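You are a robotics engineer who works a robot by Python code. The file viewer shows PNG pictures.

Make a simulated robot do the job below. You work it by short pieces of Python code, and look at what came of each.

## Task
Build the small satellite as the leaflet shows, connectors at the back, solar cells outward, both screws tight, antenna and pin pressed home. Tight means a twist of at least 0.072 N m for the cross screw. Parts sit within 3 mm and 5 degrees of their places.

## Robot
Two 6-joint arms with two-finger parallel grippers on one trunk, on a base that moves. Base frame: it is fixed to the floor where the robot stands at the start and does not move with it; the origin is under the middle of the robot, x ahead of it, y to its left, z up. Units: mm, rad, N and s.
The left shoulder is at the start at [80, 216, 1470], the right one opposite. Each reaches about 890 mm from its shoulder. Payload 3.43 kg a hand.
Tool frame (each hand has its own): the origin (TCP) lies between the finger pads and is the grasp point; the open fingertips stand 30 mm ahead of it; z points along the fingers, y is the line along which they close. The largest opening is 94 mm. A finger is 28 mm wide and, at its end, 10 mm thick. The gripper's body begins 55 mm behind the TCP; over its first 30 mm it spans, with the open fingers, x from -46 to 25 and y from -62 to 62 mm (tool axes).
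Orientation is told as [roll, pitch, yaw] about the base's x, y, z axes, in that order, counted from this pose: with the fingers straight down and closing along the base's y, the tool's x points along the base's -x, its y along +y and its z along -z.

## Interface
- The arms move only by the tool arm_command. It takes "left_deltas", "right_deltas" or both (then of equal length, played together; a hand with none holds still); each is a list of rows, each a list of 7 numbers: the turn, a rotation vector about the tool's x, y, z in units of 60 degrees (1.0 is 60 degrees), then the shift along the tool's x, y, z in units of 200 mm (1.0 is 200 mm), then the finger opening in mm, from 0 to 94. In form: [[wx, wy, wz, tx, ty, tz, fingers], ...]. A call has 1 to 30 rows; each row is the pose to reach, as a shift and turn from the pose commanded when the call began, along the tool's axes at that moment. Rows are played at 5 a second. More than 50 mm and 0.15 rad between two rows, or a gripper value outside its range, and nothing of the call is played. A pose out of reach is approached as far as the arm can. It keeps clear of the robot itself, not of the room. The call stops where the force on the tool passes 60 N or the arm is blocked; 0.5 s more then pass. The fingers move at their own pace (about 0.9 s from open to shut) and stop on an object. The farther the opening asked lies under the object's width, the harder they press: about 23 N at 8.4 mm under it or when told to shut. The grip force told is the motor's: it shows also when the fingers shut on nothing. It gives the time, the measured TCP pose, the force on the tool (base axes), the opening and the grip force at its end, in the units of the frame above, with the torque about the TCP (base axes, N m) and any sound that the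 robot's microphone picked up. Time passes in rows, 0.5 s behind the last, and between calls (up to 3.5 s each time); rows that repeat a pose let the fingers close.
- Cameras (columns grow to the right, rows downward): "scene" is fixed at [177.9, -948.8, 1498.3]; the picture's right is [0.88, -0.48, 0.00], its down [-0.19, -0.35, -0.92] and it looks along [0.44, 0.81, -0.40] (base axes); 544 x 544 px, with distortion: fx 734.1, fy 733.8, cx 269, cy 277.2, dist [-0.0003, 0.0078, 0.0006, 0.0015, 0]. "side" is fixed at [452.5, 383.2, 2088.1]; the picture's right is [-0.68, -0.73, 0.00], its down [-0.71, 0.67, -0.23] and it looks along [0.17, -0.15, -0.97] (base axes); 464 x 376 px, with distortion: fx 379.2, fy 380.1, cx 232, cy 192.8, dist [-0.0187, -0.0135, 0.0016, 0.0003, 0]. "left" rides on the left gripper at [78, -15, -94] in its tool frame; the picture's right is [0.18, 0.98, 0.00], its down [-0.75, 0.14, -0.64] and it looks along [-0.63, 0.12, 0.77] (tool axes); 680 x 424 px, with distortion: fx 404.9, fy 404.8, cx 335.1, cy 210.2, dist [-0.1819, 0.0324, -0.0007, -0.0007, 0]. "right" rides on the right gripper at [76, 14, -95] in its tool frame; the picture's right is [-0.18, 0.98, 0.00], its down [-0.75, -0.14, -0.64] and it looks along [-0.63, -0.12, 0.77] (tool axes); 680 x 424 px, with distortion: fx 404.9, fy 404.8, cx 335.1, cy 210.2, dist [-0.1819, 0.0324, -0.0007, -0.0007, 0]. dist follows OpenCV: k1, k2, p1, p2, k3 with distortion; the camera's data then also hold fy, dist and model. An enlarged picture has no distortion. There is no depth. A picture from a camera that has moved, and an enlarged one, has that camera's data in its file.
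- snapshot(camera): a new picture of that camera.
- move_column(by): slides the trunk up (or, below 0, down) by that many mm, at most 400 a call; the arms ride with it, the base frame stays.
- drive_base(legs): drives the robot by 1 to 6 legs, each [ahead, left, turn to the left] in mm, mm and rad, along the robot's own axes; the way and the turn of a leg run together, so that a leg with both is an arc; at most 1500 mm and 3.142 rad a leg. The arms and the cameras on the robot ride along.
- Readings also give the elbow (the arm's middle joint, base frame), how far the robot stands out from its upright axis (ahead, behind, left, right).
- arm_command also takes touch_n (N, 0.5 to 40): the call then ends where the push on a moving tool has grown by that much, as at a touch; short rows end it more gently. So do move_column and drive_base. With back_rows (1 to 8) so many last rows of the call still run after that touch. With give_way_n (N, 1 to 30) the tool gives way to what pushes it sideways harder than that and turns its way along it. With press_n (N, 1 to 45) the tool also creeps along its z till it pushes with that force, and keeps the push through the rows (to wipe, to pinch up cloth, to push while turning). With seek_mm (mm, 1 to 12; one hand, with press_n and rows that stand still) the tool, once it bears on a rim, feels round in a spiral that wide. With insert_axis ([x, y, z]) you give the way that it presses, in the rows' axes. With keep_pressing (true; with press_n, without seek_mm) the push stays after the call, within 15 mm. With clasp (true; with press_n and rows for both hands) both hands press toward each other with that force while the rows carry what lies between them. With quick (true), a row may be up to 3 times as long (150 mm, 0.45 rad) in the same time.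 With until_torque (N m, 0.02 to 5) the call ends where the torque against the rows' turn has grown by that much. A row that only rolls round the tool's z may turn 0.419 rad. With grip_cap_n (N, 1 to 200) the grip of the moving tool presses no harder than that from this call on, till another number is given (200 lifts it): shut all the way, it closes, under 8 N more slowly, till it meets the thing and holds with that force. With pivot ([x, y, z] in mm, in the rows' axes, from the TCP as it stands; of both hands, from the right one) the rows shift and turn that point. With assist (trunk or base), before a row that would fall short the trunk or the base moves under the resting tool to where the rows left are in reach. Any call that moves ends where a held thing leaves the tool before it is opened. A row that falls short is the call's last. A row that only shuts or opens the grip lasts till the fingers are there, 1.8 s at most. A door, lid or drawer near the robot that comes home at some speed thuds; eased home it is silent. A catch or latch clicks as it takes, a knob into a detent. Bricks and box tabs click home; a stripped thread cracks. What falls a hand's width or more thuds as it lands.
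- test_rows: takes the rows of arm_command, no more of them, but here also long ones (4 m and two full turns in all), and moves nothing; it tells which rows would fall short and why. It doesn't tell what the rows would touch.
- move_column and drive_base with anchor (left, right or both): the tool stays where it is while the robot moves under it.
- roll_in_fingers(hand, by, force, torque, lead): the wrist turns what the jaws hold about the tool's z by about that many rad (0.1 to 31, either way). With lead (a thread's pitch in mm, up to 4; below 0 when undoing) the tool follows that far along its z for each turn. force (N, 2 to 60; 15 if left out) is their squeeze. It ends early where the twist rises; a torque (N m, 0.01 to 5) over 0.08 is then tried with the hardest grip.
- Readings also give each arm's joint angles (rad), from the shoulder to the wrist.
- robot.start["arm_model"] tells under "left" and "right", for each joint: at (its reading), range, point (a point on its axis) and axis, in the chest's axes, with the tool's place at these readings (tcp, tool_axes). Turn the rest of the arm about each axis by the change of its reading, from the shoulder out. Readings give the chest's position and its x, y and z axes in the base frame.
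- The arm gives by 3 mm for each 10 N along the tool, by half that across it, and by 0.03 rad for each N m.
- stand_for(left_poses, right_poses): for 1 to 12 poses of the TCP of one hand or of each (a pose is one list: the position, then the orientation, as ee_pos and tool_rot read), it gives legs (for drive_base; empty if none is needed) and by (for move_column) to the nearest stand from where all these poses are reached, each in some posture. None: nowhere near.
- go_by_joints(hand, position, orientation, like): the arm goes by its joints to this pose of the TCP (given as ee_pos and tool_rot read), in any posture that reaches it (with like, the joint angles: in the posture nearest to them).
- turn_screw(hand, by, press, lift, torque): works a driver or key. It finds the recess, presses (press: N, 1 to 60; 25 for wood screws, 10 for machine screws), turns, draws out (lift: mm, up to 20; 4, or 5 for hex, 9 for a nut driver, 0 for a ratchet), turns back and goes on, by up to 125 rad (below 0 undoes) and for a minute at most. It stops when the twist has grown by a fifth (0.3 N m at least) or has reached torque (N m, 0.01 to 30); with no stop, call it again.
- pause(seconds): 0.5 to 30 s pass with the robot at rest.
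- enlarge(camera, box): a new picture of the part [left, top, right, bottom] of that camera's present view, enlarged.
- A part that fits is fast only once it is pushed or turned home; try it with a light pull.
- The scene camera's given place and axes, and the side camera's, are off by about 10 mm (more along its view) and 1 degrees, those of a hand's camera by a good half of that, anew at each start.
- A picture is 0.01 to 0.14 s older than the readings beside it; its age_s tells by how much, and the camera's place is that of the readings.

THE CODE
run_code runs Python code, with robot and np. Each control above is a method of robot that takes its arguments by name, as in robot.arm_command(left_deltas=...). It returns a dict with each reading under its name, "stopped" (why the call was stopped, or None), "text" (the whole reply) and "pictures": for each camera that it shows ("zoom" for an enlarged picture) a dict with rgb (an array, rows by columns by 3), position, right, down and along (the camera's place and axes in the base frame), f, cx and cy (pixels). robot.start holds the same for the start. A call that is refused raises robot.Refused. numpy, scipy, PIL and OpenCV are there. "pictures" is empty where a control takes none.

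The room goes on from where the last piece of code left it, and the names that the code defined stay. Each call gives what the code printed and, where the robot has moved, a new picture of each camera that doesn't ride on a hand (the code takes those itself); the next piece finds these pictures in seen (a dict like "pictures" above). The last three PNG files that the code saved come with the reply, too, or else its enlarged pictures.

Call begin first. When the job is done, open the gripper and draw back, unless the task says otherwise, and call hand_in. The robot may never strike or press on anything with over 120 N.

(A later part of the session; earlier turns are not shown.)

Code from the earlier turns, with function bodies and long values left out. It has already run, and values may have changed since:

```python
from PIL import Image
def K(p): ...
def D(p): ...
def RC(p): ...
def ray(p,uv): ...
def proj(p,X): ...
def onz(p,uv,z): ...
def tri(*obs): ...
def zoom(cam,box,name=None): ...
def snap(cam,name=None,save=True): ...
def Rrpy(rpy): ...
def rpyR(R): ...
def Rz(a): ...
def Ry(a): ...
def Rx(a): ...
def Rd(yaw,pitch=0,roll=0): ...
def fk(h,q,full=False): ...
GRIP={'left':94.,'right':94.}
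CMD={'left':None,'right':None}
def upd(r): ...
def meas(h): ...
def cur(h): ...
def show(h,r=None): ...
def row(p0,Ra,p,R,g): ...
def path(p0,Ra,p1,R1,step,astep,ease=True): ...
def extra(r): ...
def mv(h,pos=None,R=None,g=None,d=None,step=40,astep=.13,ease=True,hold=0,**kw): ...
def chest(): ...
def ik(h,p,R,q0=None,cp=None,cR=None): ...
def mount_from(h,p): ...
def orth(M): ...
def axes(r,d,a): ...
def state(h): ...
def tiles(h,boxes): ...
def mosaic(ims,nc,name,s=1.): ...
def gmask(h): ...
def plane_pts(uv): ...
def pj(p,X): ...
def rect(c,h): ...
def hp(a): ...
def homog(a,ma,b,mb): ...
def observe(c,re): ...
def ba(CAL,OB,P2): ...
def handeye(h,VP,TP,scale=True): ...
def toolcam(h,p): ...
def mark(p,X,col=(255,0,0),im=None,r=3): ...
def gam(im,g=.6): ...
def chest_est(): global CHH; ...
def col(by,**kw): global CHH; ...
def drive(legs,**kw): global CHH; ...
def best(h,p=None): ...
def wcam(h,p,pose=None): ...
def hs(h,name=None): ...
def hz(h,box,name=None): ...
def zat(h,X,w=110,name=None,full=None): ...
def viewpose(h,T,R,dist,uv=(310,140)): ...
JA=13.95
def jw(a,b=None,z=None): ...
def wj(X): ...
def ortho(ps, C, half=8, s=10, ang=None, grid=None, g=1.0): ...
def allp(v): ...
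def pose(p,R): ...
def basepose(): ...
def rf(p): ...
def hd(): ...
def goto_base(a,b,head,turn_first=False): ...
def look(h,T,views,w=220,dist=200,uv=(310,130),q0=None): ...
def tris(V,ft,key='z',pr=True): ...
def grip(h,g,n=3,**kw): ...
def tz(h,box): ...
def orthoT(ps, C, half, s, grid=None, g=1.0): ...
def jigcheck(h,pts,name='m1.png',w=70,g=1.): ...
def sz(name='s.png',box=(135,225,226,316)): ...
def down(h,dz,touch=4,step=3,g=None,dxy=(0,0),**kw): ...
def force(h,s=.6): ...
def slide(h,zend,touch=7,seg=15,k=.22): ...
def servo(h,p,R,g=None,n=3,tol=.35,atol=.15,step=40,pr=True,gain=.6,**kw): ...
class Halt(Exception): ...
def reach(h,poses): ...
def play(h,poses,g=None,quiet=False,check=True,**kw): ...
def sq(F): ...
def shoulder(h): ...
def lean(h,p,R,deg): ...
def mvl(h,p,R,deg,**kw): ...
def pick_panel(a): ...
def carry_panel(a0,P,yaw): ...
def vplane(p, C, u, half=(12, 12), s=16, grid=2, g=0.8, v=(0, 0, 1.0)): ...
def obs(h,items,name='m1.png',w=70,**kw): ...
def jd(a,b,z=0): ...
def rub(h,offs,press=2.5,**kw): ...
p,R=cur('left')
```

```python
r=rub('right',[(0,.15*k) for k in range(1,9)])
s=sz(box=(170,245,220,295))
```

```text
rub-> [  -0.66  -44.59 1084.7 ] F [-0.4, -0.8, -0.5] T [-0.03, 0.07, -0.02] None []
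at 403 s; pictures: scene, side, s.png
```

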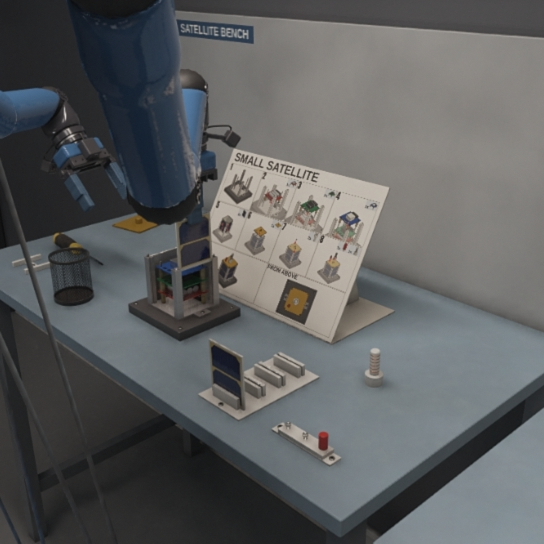

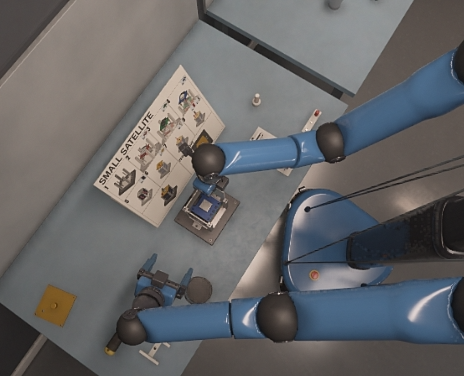

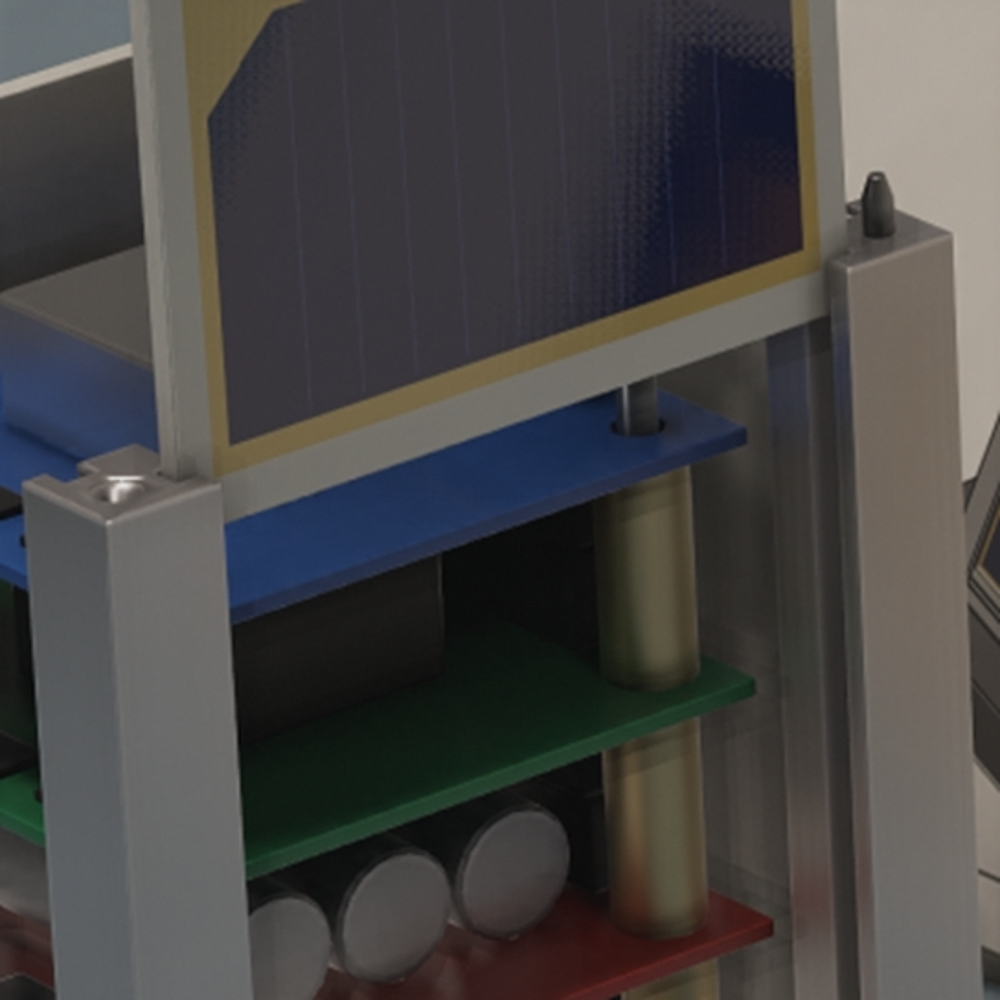

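```python
r=down('right',8,5,2,dxy=jd(.3,-.6)[:2])
slide('right',998,touch=6,seg=22)
r=down('right',10,5,1)
assert best('right')[0][2]<996
grip('right',9,n=3)
mv('right',d=(0,0,65),step=20,quiet=True)
mvl('right',jw(-40,-150,1045),Rd(JA+110),8,g=20,quiet=True)
b0,b1=pick_panel(-140)
carry_panel(-140,(-45.5,0),90)
servo('right',jw(-45.6,0,1092.5),Rd(JA+90),step=10,touch_n=4)
r=down('right',10,3,1.5)
s=sz(box=(135,232,205,302))
obs('left',[((-45.7,39.5,975),(-1,0,0)),((-45.7,-37,975),(-1,0,0))],half=(12,14),s=18,name='m2.png')
```

```text
down-> [  -0.26  -44.61 1076.35] F [-1.0, 0.2, -1.2] T [-0.03, 0.07, -0.01] |  []
down-> [  -0.31  -44.91 1053.42] F [-0.5, 0.7, -0.8] T [-0.01, 0.02, 0.01] |  []
down-> [   0.09  -45.55 1032.04] F [-0.5, -0.3, 0.1] T [-0.02, 0.04, 0.03] |  []
down-> [  -1.03  -44.96 1010.98] F [2.0, -0.8, 0.7] T [0.0, -0.08, -0.01] |  []
down-> [ -0.51 -44.73 997.95] F [-0.3, -1.2, 0.0] T [-0.01, 0.03, 0.0] |  []
end 998.0313097044636 [0.05 0.01 0.35]
down-> [ -0.12 -44.48 992.52] F [-0.6, -0.5, 1.3] T [-0.09, 0.06, -0.03] | stopped in row 9 (right hand): the force on the tool changed by as much as  []
grip 10.1 0.1 F [-0.2, -0.4, 0.2] T [0.02, 0.02, -0.01] None []
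servo 3 jig [-140.66 -299.2   970.08] err [ 0.66 -0.5   0.42] rot err [-0.11  0.32  0.03] F [-0.2, 0.0, -0.2]
grip 2.0 23.2 F [-0.3, -0.5, -0.6] T [-0.03, 0.01, 0.01] None []
right pos [602.8, -49.4, 1000.1] rpy° [ -0.34  -0.06 103.93] F [-0.4, -0.5, -0.5] T [0.01, 0.0, -0.03] w 2.0 g 23.5 q [-0.089, -0.267, 0.0, 2.147, -0.003, -1.874, -1.056] | stop: None
servo 3 jig [ -45.18    0.16 1093.19] err [-0.42 -0.16 -0.69] rot err [-0.23 -0.15 -0.33] F [-0.4, 0.7, -1.8]
down-> [ -45.93    0.25 1082.9 ] F [0.7, -0.7, -1.0] T [0.06, -0.06, 0.03] |  []
at 443 s; pictures: scene, side, m1.png, s.png, m2.png
```

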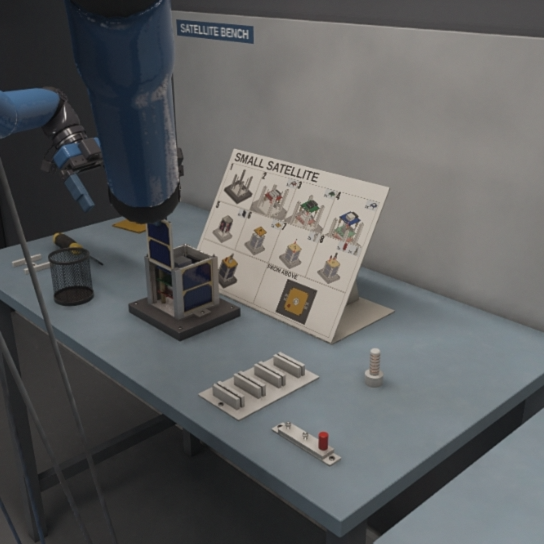

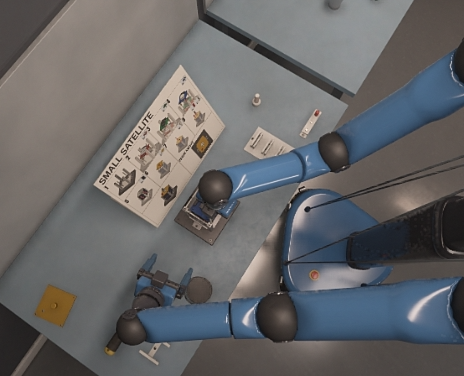

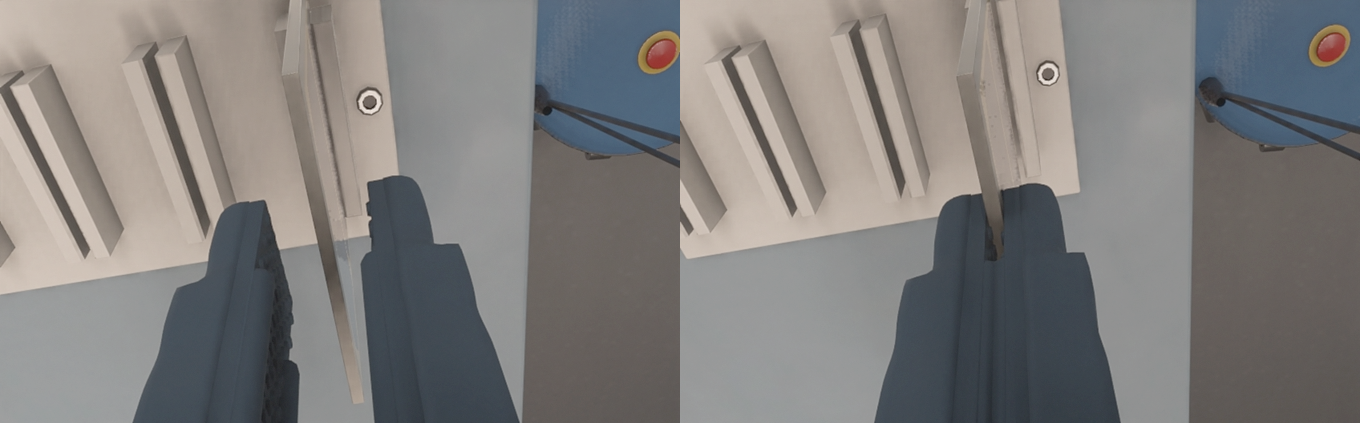

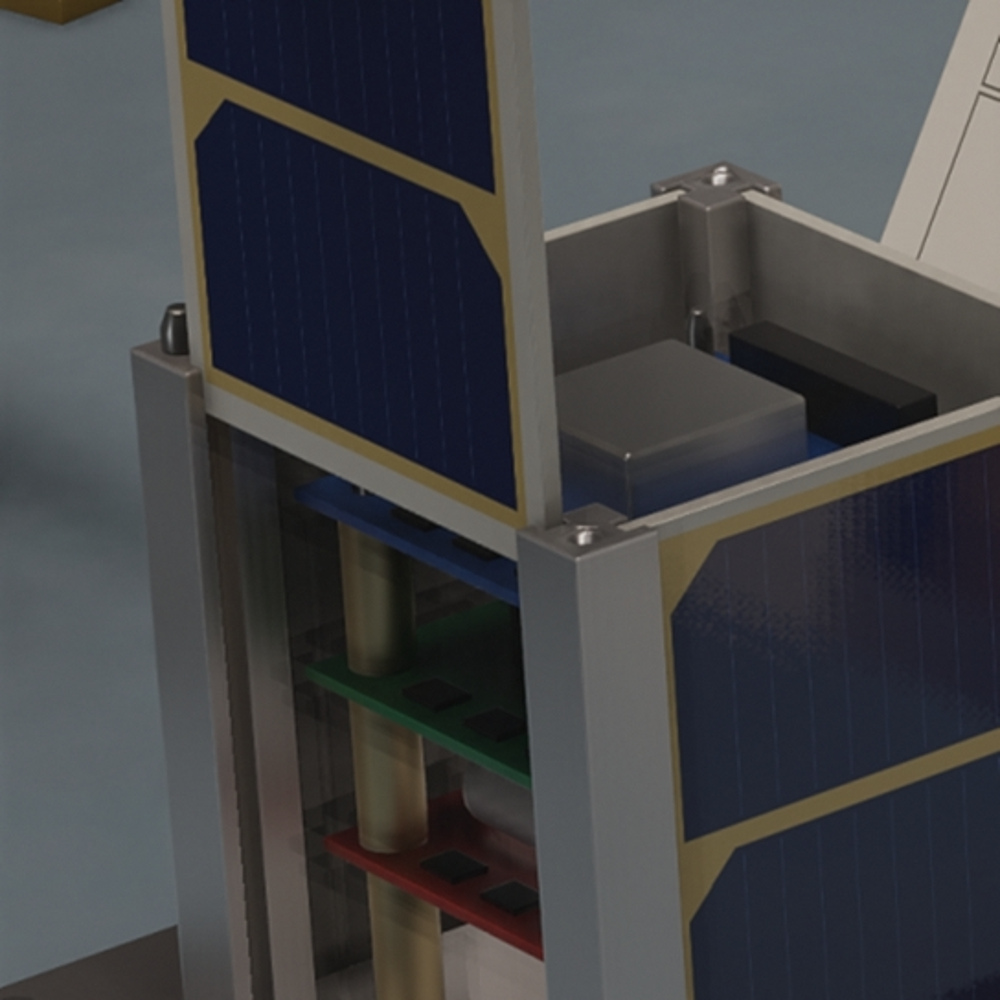

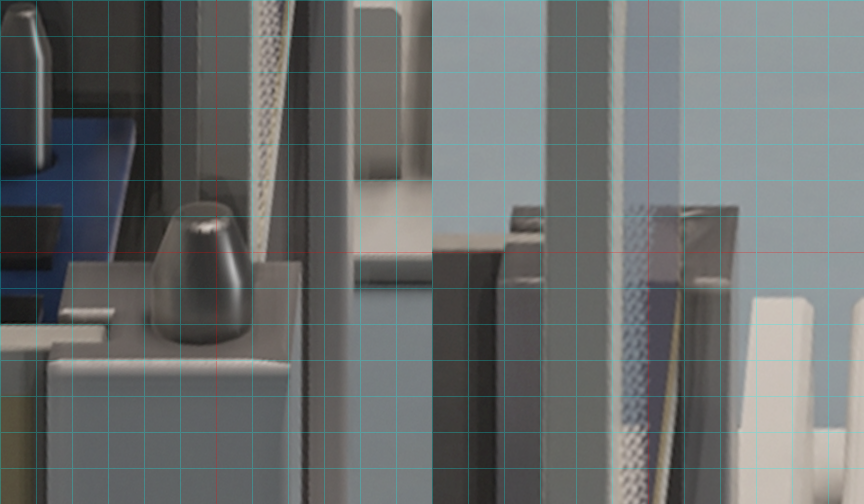

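```python
slide('right',998,touch=6,seg=22)
r=down('right',10,5,1)
assert best('right')[0][2]<996
grip('right',9,n=3)
mv('right',d=(0,0,60),step=20,quiet=True)
V=look('right',jw(0,0,965),[(60,0,0,240)],w=330,uv=(350,150))
grip('right',94)
z=hz('right',[180,0,520,280],'z')
s=sz(box=(135,232,226,323))
```

```text
down-> [ -44.96    0.82 1061.25] F [-0.4, -0.2, -1.3] T [0.05, -0.01, -0.03] |  []
down-> [ -45.44    0.79 1038.37] F [-0.4, 2.2, -0.1] T [0.09, -0.01, -0.02] |  []
down-> [ -44.58    0.99 1017.49] F [-0.3, 0.1, 0.4] T [-0.03, 0.02, -0.08] |  []
down-> [-45.78   0.88 996.34] F [0.6, 0.4, -0.4] T [-0.03, -0.03, -0.01] |  []
end 996.8162392379307 [0.28 0.12 0.36]
down-> [-45.11   0.89 991.5 ] F [0.2, 0.3, 0.9] T [-0.01, -0.03, -0.01] | stopped in row 9 (right hand): the force on the tool changed by as much as  []
grip 10.2 0.0 F [-0.1, -0.1, 0.2] T [0.01, -0.01, 0.01] None []
grip 93.7 0.1 F [0.3, -0.4, 1.4] T [-0.01, 0.01, 0.04] None []
at 463 s; pictures: scene, side, z.png, s.png
```

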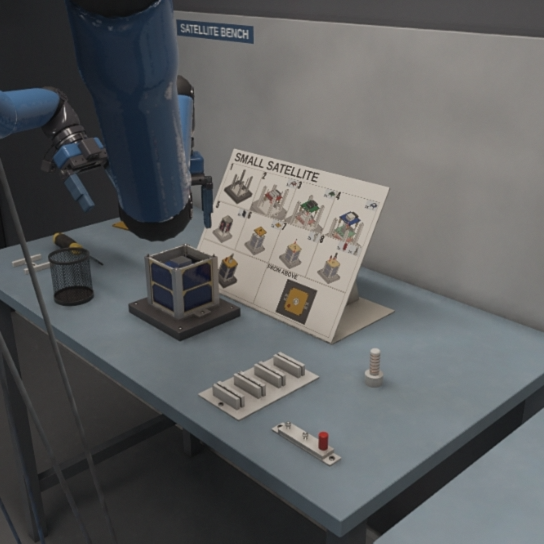

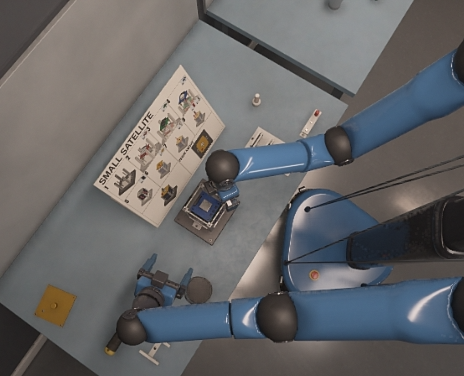

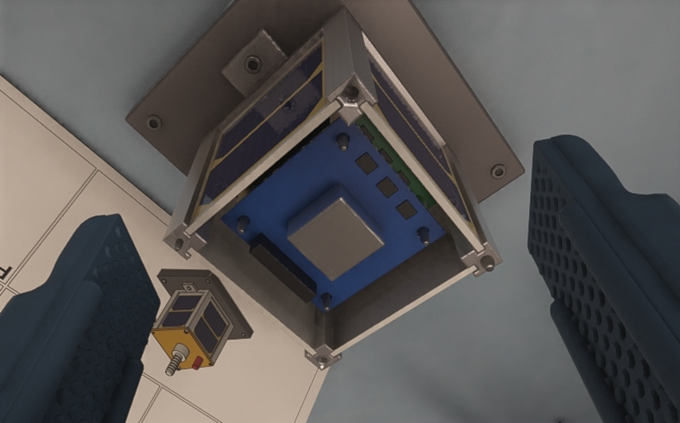

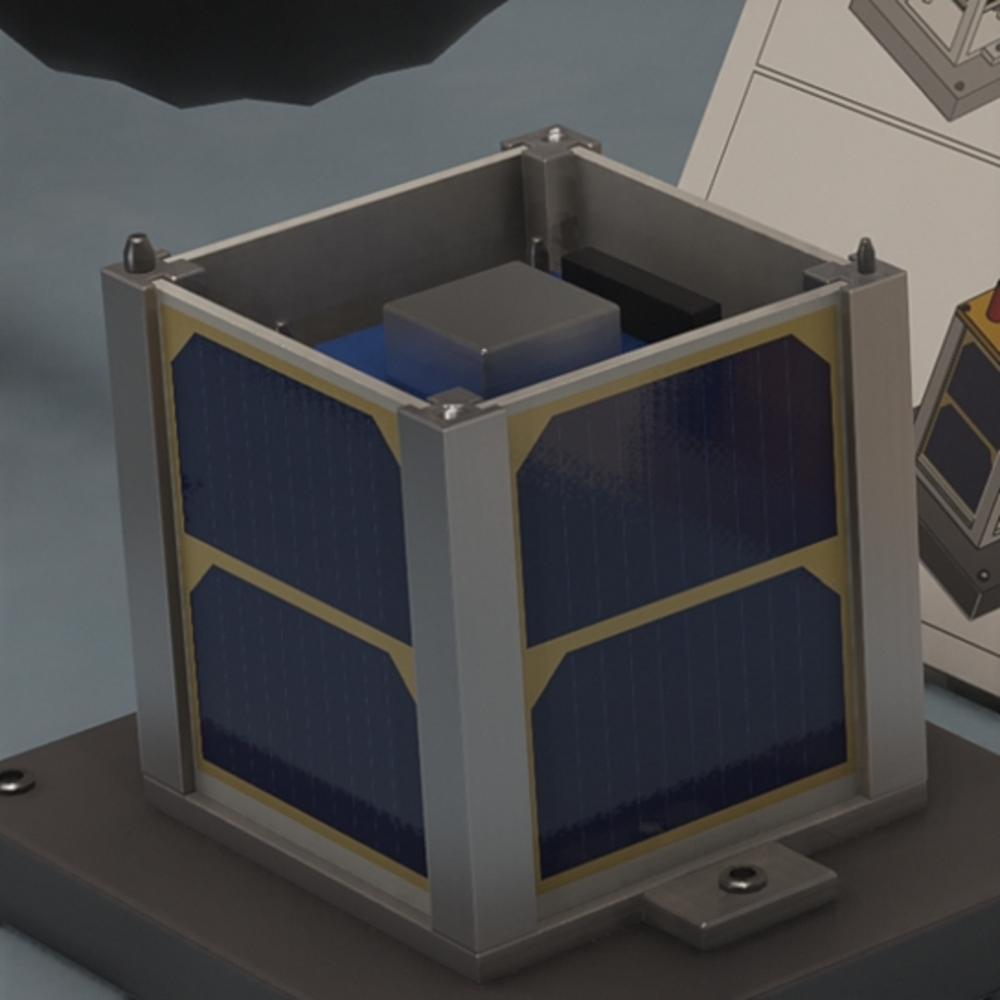

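```python
mvl('right',jw(-60,-250,1030),Rd(JA+20),10,quiet=True)
S0=jw(-128,-470,868)
SV=look('right',S0,[(-50,-5,0,200),(0,-5,0,200),(60,-5,0,200)],w=330,uv=(350,150))
AV=look('right',jw(70,-420,880),[(40,-10,0,220),(-40,-10,0,220),(0,-35,0,220)],w=260,uv=(350,150))
mosaic([v['z']['rgb'] for v in SV],2,'m1.png');mosaic([v['z']['rgb'] for v in AV],2,'m2.png')
```

```text
Traceback (most recent call last):
  File "code67", line 4, in <module>
    SV=look('right',S0,[(-50,-5,0,200),(0,-5,0,200),(60,-5,0,200)],w=330,uv=(350,150))
  File "code23", line 8, in look
    r=mv(h,p,R,hold=2,quiet=True)
  File "code9", line 48, in mv
    return play(h,ps,g,**kw)
  File "code42", line 5, in play
    if not r['stopped'] and not any(k in kw for k in('press_n','give_way_n')) and np.linalg.norm(meas(h)[0]-poses[-1][0])>8: raise Halt('short: '+str(extra(r)))
                                                                                                                             ^^^^^^^^^^^^^^^^^^^^^^^^^^^^^^^^^^^
Halt: short: ["right hand out of reach, approached as far as the arm can: row 13 (row 13: the arm would meet the robot's body; short by 3.0 mm and 0.017 rad)", "right joints allow a turn about the tool's z of: [2.094, -3.84]"]
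at 469 s; pictures: scene, side
```

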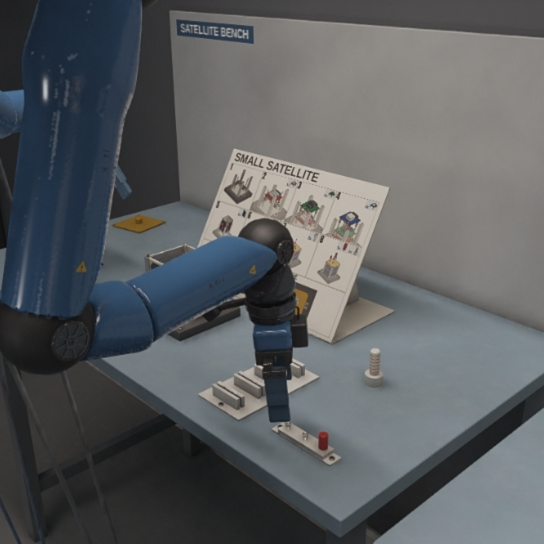

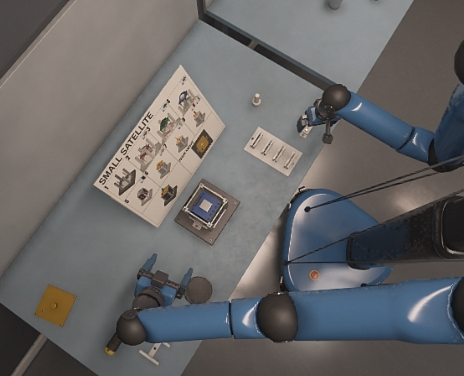

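```python
CMD['right']=None
mvl('right',jw(-60,-460,1030),Rd(JA),15,quiet=True)
mv('right',rf((380,-330,-400)),Rd(hd()-20,-20),quiet=True)
mv('left',jw(-200,260,1110),Rd(JA,-30),quiet=True)
mv('left',rf((380,330,-400)),Rd(hd()+20,-20),quiet=True)
goto_base(-514,300,-25,turn_first=False)
print(wj(best('left')[0]),wj(best('right')[0]),wj(shoulder('left')))
col(-100)
print(wj(best('left')[0]),wj(best('right')[0]))
```

```text
Traceback (most recent call last):
  File "code68", line 3, in <module>
    mvl('right',jw(-60,-460,1030),Rd(JA),15,quiet=True)
    ~~~^^^^^^^^^^^^^^^^^^^^^^^^^^^^^^^^^^^^^^^^^^^^^^^^
  File "code54", line 6, in mvl
    def mvl(h,p,R,deg,**kw): return mv(h,p,lean(h,p,R,deg),**kw)
                                    ~~^^^^^^^^^^^^^^^^^^^^^^^^^^
  File "code9", line 48, in mv
    return play(h,ps,g,**kw)
  File "code42", line 5, in play
    if not r['stopped'] and not any(k in kw for k in('press_n','give_way_n')) and np.linalg.norm(meas(h)[0]-poses[-1][0])>8: raise Halt('short: '+str(extra(r)))
                                                                                                                             ^^^^^^^^^^^^^^^^^^^^^^^^^^^^^^^^^^^
Halt: short: ["right hand out of reach, approached as far as the arm can: row 2 (row 2: the arm would meet the robot's body; short by 10.0 mm and 0.07 rad)", "right joints allow a turn about the tool's z of: [0.0, -3.84]"]
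at 469 s; pictures: scene, side
```

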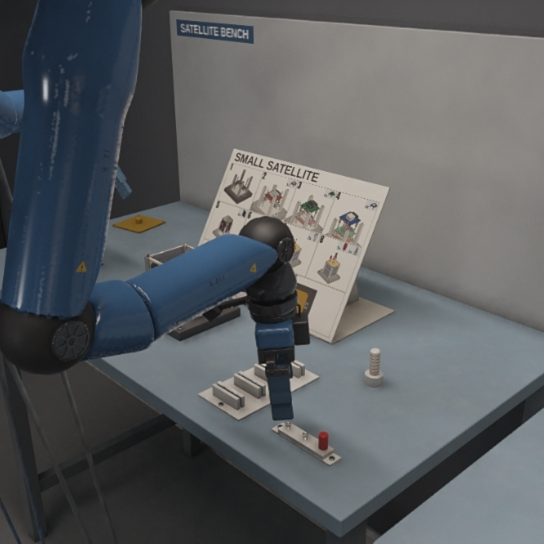

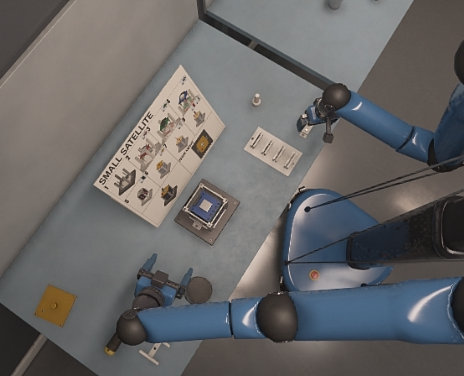

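```python
CMD['right']=None;show('right');p,R=cur('right');print(wj(p))
def test(h,p1,R1):
    p0,Ra=cur(h);ps=path(p0,Ra,np.array(p1,float),R1,45,.14,False)
    r=robot.test_rows(**{h+'_deltas':[row(p0,Ra,a,b,GRIP[h]) for a,b in ps]});return r['text']
print(test('right',p+jd(80,0,10),R))
print(test('right',p+jd(0,-60,10),R))
print(test('right',p+jd(80,0,50),lean('right',p,R,10)))
```

```text
right pos [629.2, -173.1, 952.0] rpy° [  0.57  -5.61 -30.42] F [-0.9, 0.2, -0.1] T [-0.01, 0.0, -0.05] w 93.7 g 0.0 q [0.372, -0.433, 0.0, 2.108, -0.065, -1.6, 0.826] | stop: None
[-143.9 -426.8  952. ]
every row is in reach
right hand would fall short: row 1, 2 (row 1: the arm would meet the robot's body; short by 30.0 mm and 0.0 rad; no clear posture reaches the last pose from here; it does with the base 0.0 mm ahead and 100.0 to the left; it does with the tool turned by [-0.227, 0.14, -0.017] rad about the base axes; with assist the robot looks for a place from which the rows are in reach)
every row is in reach
at 469 s; pictures: scene, side
```

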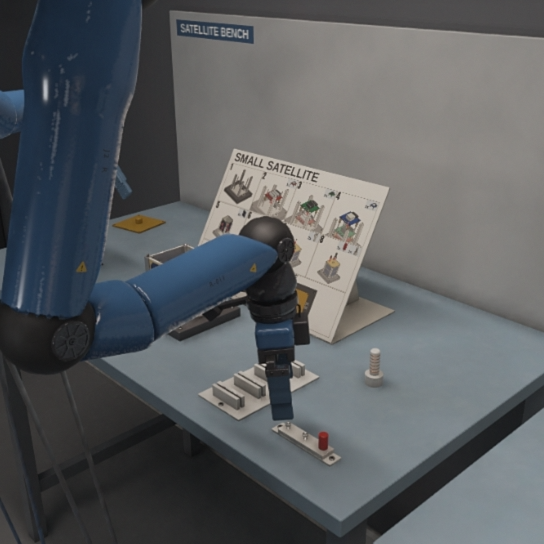

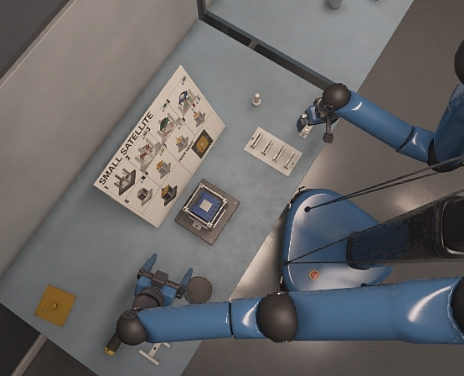

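```python
mv('right',p+jd(80,0,50),lean('right',p,R,10),quiet=True)
mv('right',rf((380,-330,-400)),Rd(hd()-20,-20),quiet=True)
mv('left',jw(-200,260,1110),Rd(JA,-30),quiet=True)
mv('left',rf((380,330,-400)),Rd(hd()+20,-20),quiet=True)
goto_base(-514,290,-25,turn_first=False)
print(wj(best('left')[0]),wj(best('right')[0]),wj(shoulder('left')))
col(-100)
print(wj(best('left')[0]),wj(best('right')[0]))
```

```text
base [91.4, 429.4, -0.14] chest [92.0, 431.4, 1504.7] None []
base in jig [-519.53  289.38] -21.801356064465807
[ -47.76  455.69 1103.29] [-289.38 -156.76 1106.63] [-365.04  460.22 1504.8 ]
chest [93.8, 430.4, 1404.8] None []
[ -46.43  455.46 1003.64] [-287.41 -157.68 1007.11]
at 486 s; pictures: scene, side
```

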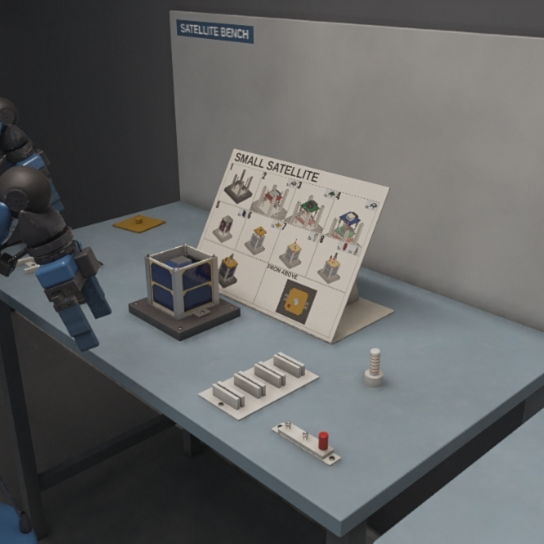

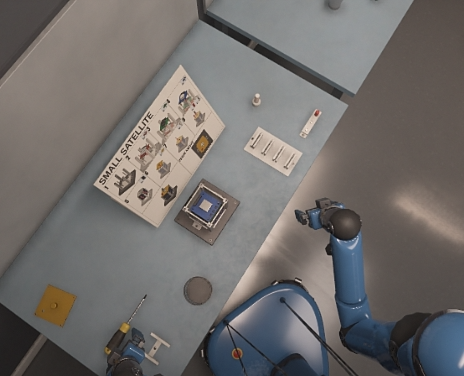

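```python
DV=look('left',jw(10,440,862),[(0,-5,0,290),(-35,-15,0,290),(35,-15,0,290)],w=520,uv=(310,110))
LV=look('left',jw(235,505,855),[(0,-5,0,250),(-50,-15,0,250),(50,-15,0,250)],w=330)
mosaic([v['z']['rgb'] for v in DV]+[DV[0]['full']['rgb']],2,'m1.png');mosaic([v['z']['rgb'] for v in LV],2,'m2.png')
```

```text
unreachable (0, -5, 0, 290) [ 497.75  688.14 1019.17] [ 0.32 -0.15  0.    2.37 -0.01 -2.01  0.06] 29.7
unreachable (-35, -15, 0, 290) [ 476.51  741.84 1003.96] [ 0.65 -0.16  0.    2.37  0.22 -2.01 -0.77] 4.1
unreachable (35, -15, 0, 290) [ 503.36  630.28 1003.96] [-0.02 -0.15  0.    2.34 -0.25 -2.01  0.88] 8.0
Traceback (most recent call last):
  File "code71", line 4, in <module>
    mosaic([v['z']['rgb'] for v in DV]+[DV[0]['full']['rgb']],2,'m1.png');mosaic([v['z']['rgb'] for v in LV],2,'m2.png')
                                        ~~^^^
IndexError: list index out of range
at 496 s; pictures: scene, side, 710_zoom.png, 713_zoom.png, 716_zoom.png
```

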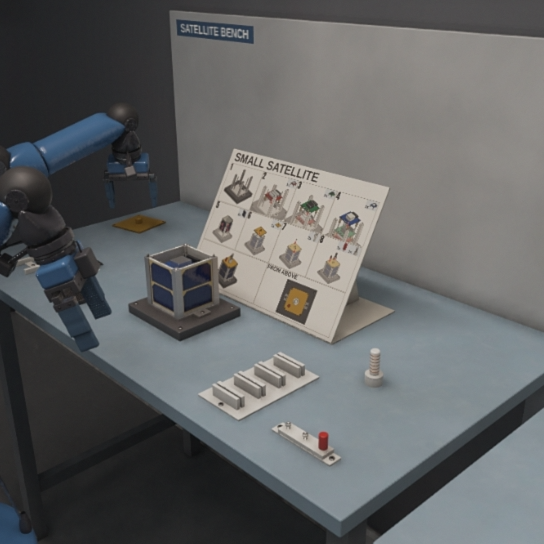

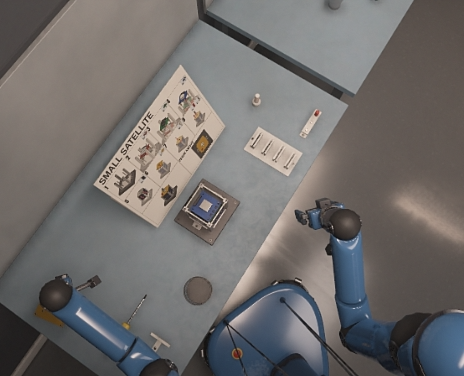

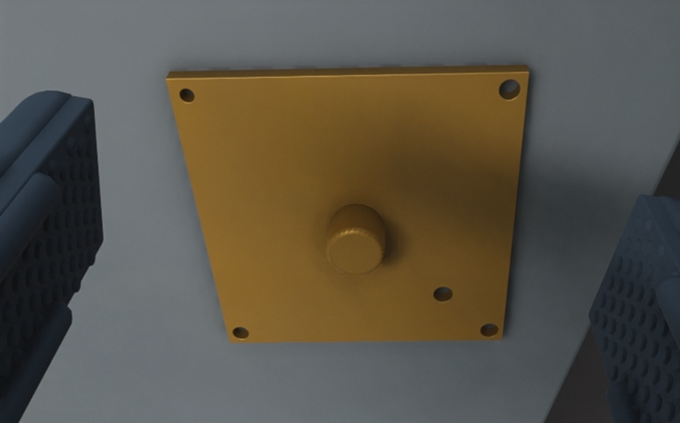

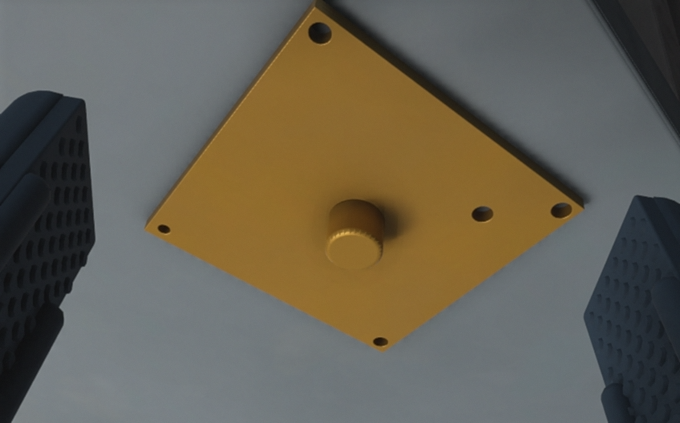

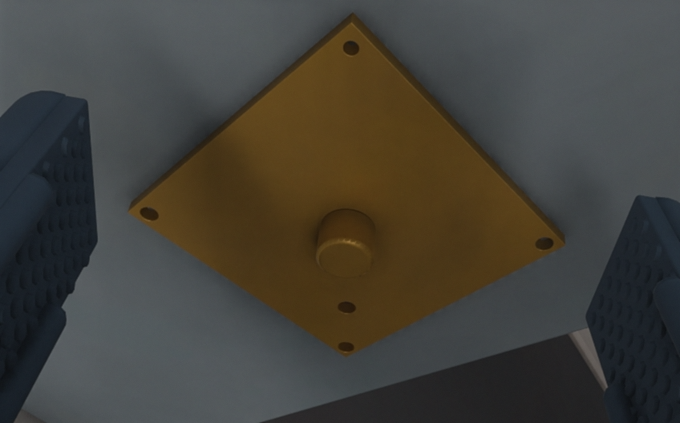

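```python
LF=tris(LV,{'cFR':{0:(187,95),1:(164,229),2:(351,48)},'cFL':{0:(510,89),1:(320,33),2:(544,243)},'cBR':{0:(241,333),1:(381,342),2:(149,214)},'cBL':{0:(490,329),1:(562,210),2:(346,347)},
'pin':{0:(443,294),1:(483,214),2:(347,307)},'knob':{0:(354,251),1:(354,249),2:(344,258)}})
c,ang=sq(LF);print(c,ang, Rz(-np.radians(ang))@(wj(LF['pin'])-c))
mosaic([ortho(v['z'],jw(c),55,4,ang=JA+ang,grid=5,g=.7) for v in LV],3,'m1.png')
mosaic([ortho(LV[0]['z'],LF[k],6,20,ang=JA+ang,grid=1,g=.7) for k in ['cFR','cFL','cBR','cBL','pin']],5,'m2.png')
```

```text
cFR [201.11 455.21 853.71] [0.15, 0.11, 0.17]
cFL [183.32 543.46 853.59] [0.37, 0.25, 0.29]
cBR [289.51 473.1  853.73] [0.21, 0.16, 0.24]
cBL [271.49 561.5  853.63] [0.31, 0.27, 0.17]
pin [258.23 541.32 853.67] [0.23, 0.23, 0.38]
knob [236.5  508.09 866.34] [0.05, 0.04, 0.06]
[236.35 508.32 853.67] 11.481200299868963 [28.01 27.98  0.  ]
at 496 s; pictures: m1.png, m2.png
```

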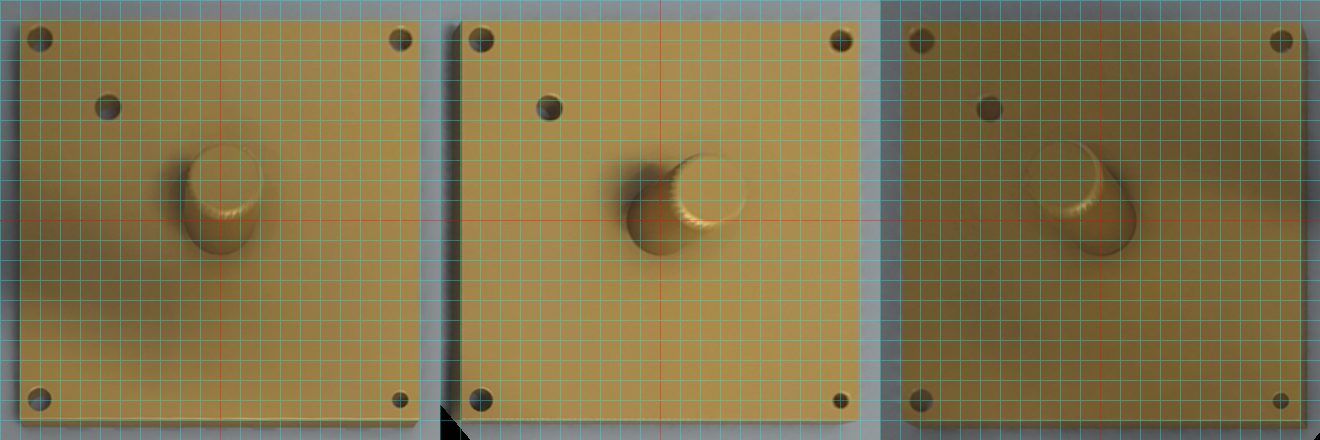

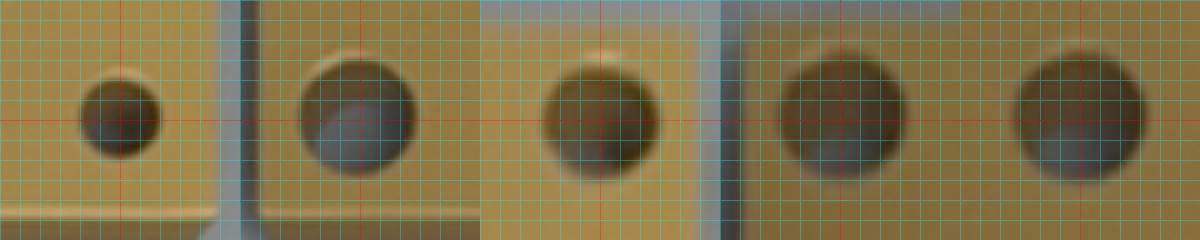

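```python
LC0=jw(c);LA=JA+ang-90
col(-40)
mv('left',LC0+[0,0,100],Rd(JA),quiet=True)
mv('left',LC0+[0,0,60],Rd(LA),g=34,quiet=True)
servo('left',LC0+[0,0,32.3],Rd(LA),step=10,touch_n=5)
b0=tz('left',[120,0,540,262])
grip('left',0,n=4)
mv('left',d=(0,0,25),step=10,hold=2)
b2=tz('left',[120,0,540,262])
mosaic([orthoT(b,(0,0,32.3),55,5,grid=5,g=.7) for b in(b0,b2)],2,'m1.png')
Image.fromarray(gam(b2['rgb'],.7)).save('z.png')
```

```text
chest [92.1, 431.7, 1364.7] None []
servo 3 jig [235.14 508.36 885.59] err [ 1.21 -0.04  0.38] rot err [0.23 0.18 0.35] F [0.1, 0.3, -0.2]
grip 17.0 23.3 F [-0.5, 0.0, 0.9] T [-0.03, -0.01, 0.0] None []
left pos [770.6, 826.5, 910.5] rpy° [ -0.17   0.17 -64.92] F [-0.2, 0.8, -1.1] T [0.01, -0.01, 0.0] w 17.0 g 23.2 q [0.459, 0.792, 0.0, 0.829, -0.002, -1.623, -1.456] | stop: None
["left joints allow a turn about the tool's z of: [1.571, -4.363]"]
at 510 s; pictures: scene, side, m1.png, z.png
```

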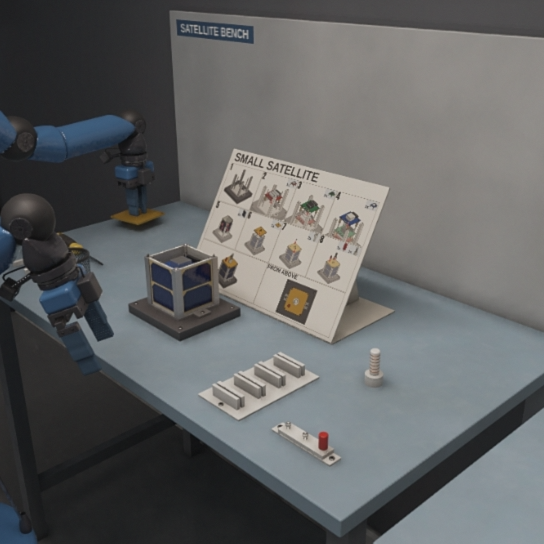

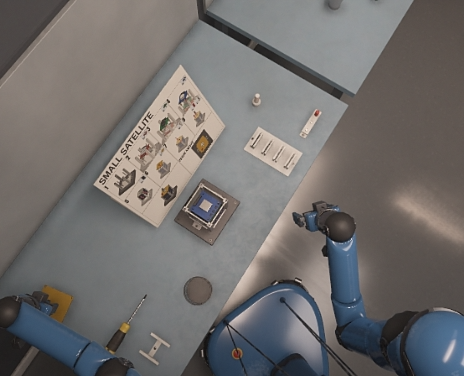

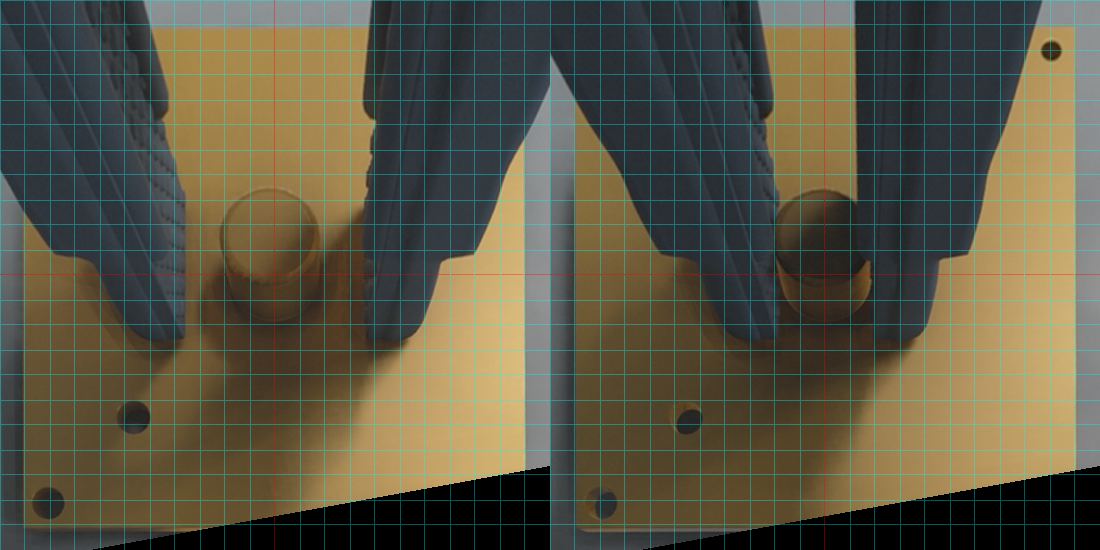

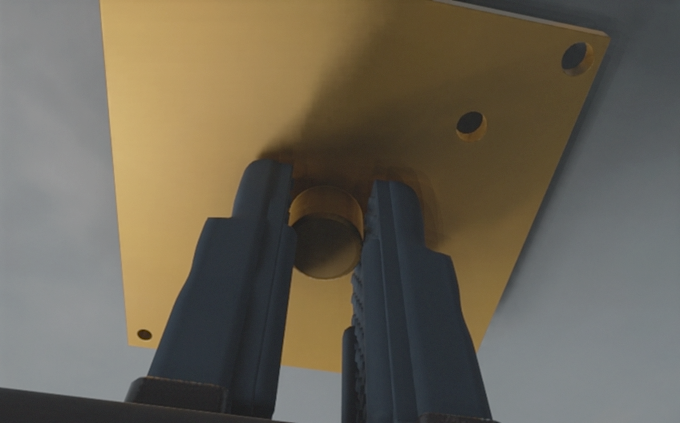

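```python
mv('left',d=(0,0,20),quiet=True)
col(125)
mv('left',jw(110,330,1050),Rd(JA-40),quiet=True)
mv('left',jw(10,80,1045),Rd(JA),quiet=True)
mv('left',jw(0,0,1040),Rd(JA),quiet=True)
servo('left',jw(.2,.3,1019),Rd(JA),step=10,touch_n=4)
z=hz('left',[120,0,540,262],'z');s=sz(box=(135,225,226,316))
b=tz('left',[120,0,540,262]);mosaic([orthoT(b,(0,0,32.3),55,5,grid=5,g=.7)],1,'m1.png')
```

```text
chest [92.8, 431.3, 1488.6] None []
servo 3 jig [   0.34    1.13 1020.78] err [-0.14 -0.83 -1.78] rot err [ 0.21 -0.26  0.1 ] F [-0.2, 0.3, -2.0]
at 522 s; pictures: scene, side, z.png, s.png, m1.png
```

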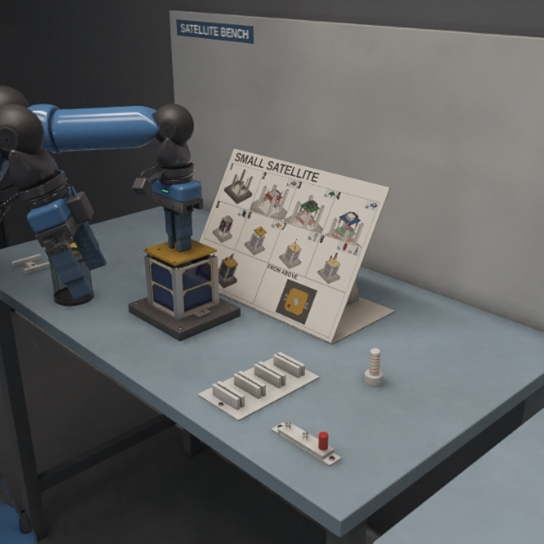

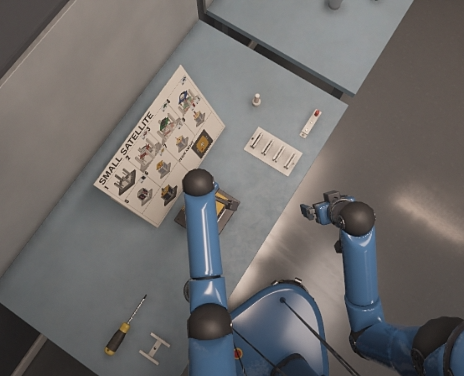

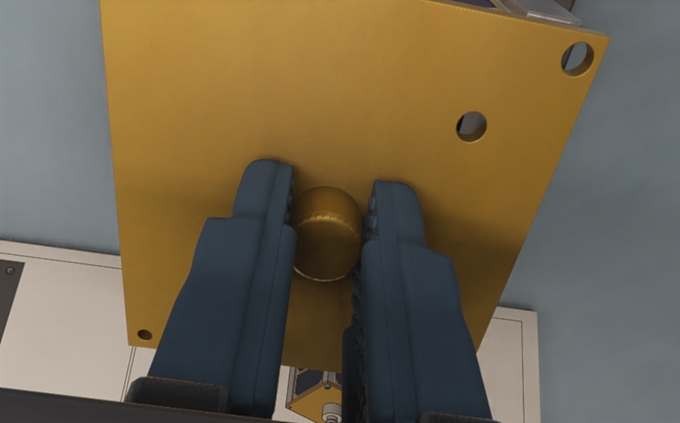

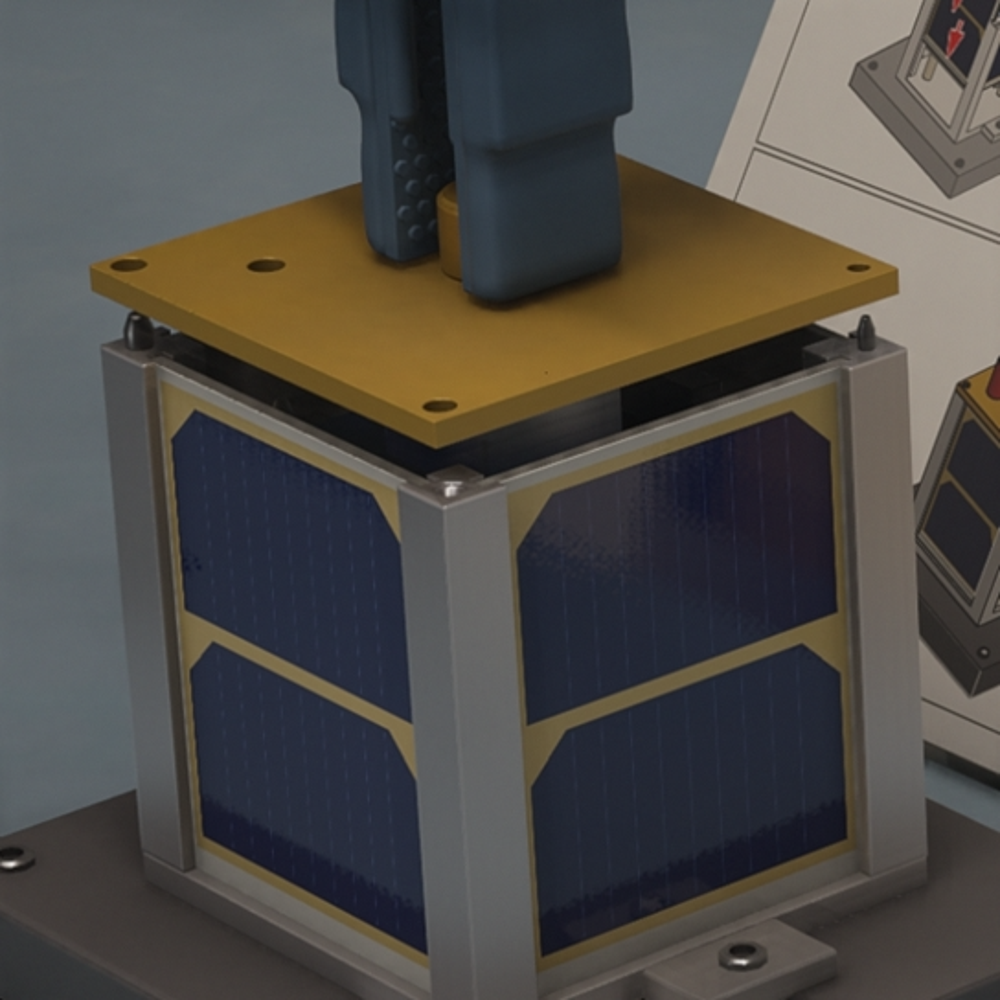

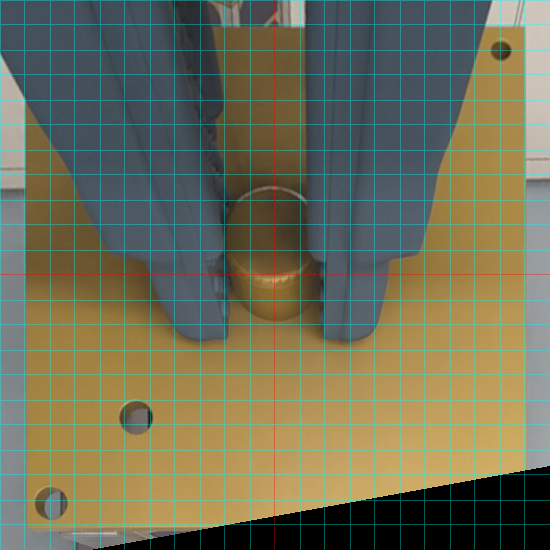

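```python
mv('left',d=jd(.6,-.9,-2),quiet=True,hold=1);print(wj(best('left')[0]))
r=down('left',14,4,1.5)
s=sz(box=(135,225,226,316))
```

```text
[   1.03   -0.63 1017.16]
down-> [   0.95   -0.54 1010.04] F [0.4, 0.6, -1.2] T [0.03, 0.0, -0.03] | stopped in row 7 (left hand): the force on the tool changed by as much as w []
at 524 s; pictures: scene, side, s.png
```

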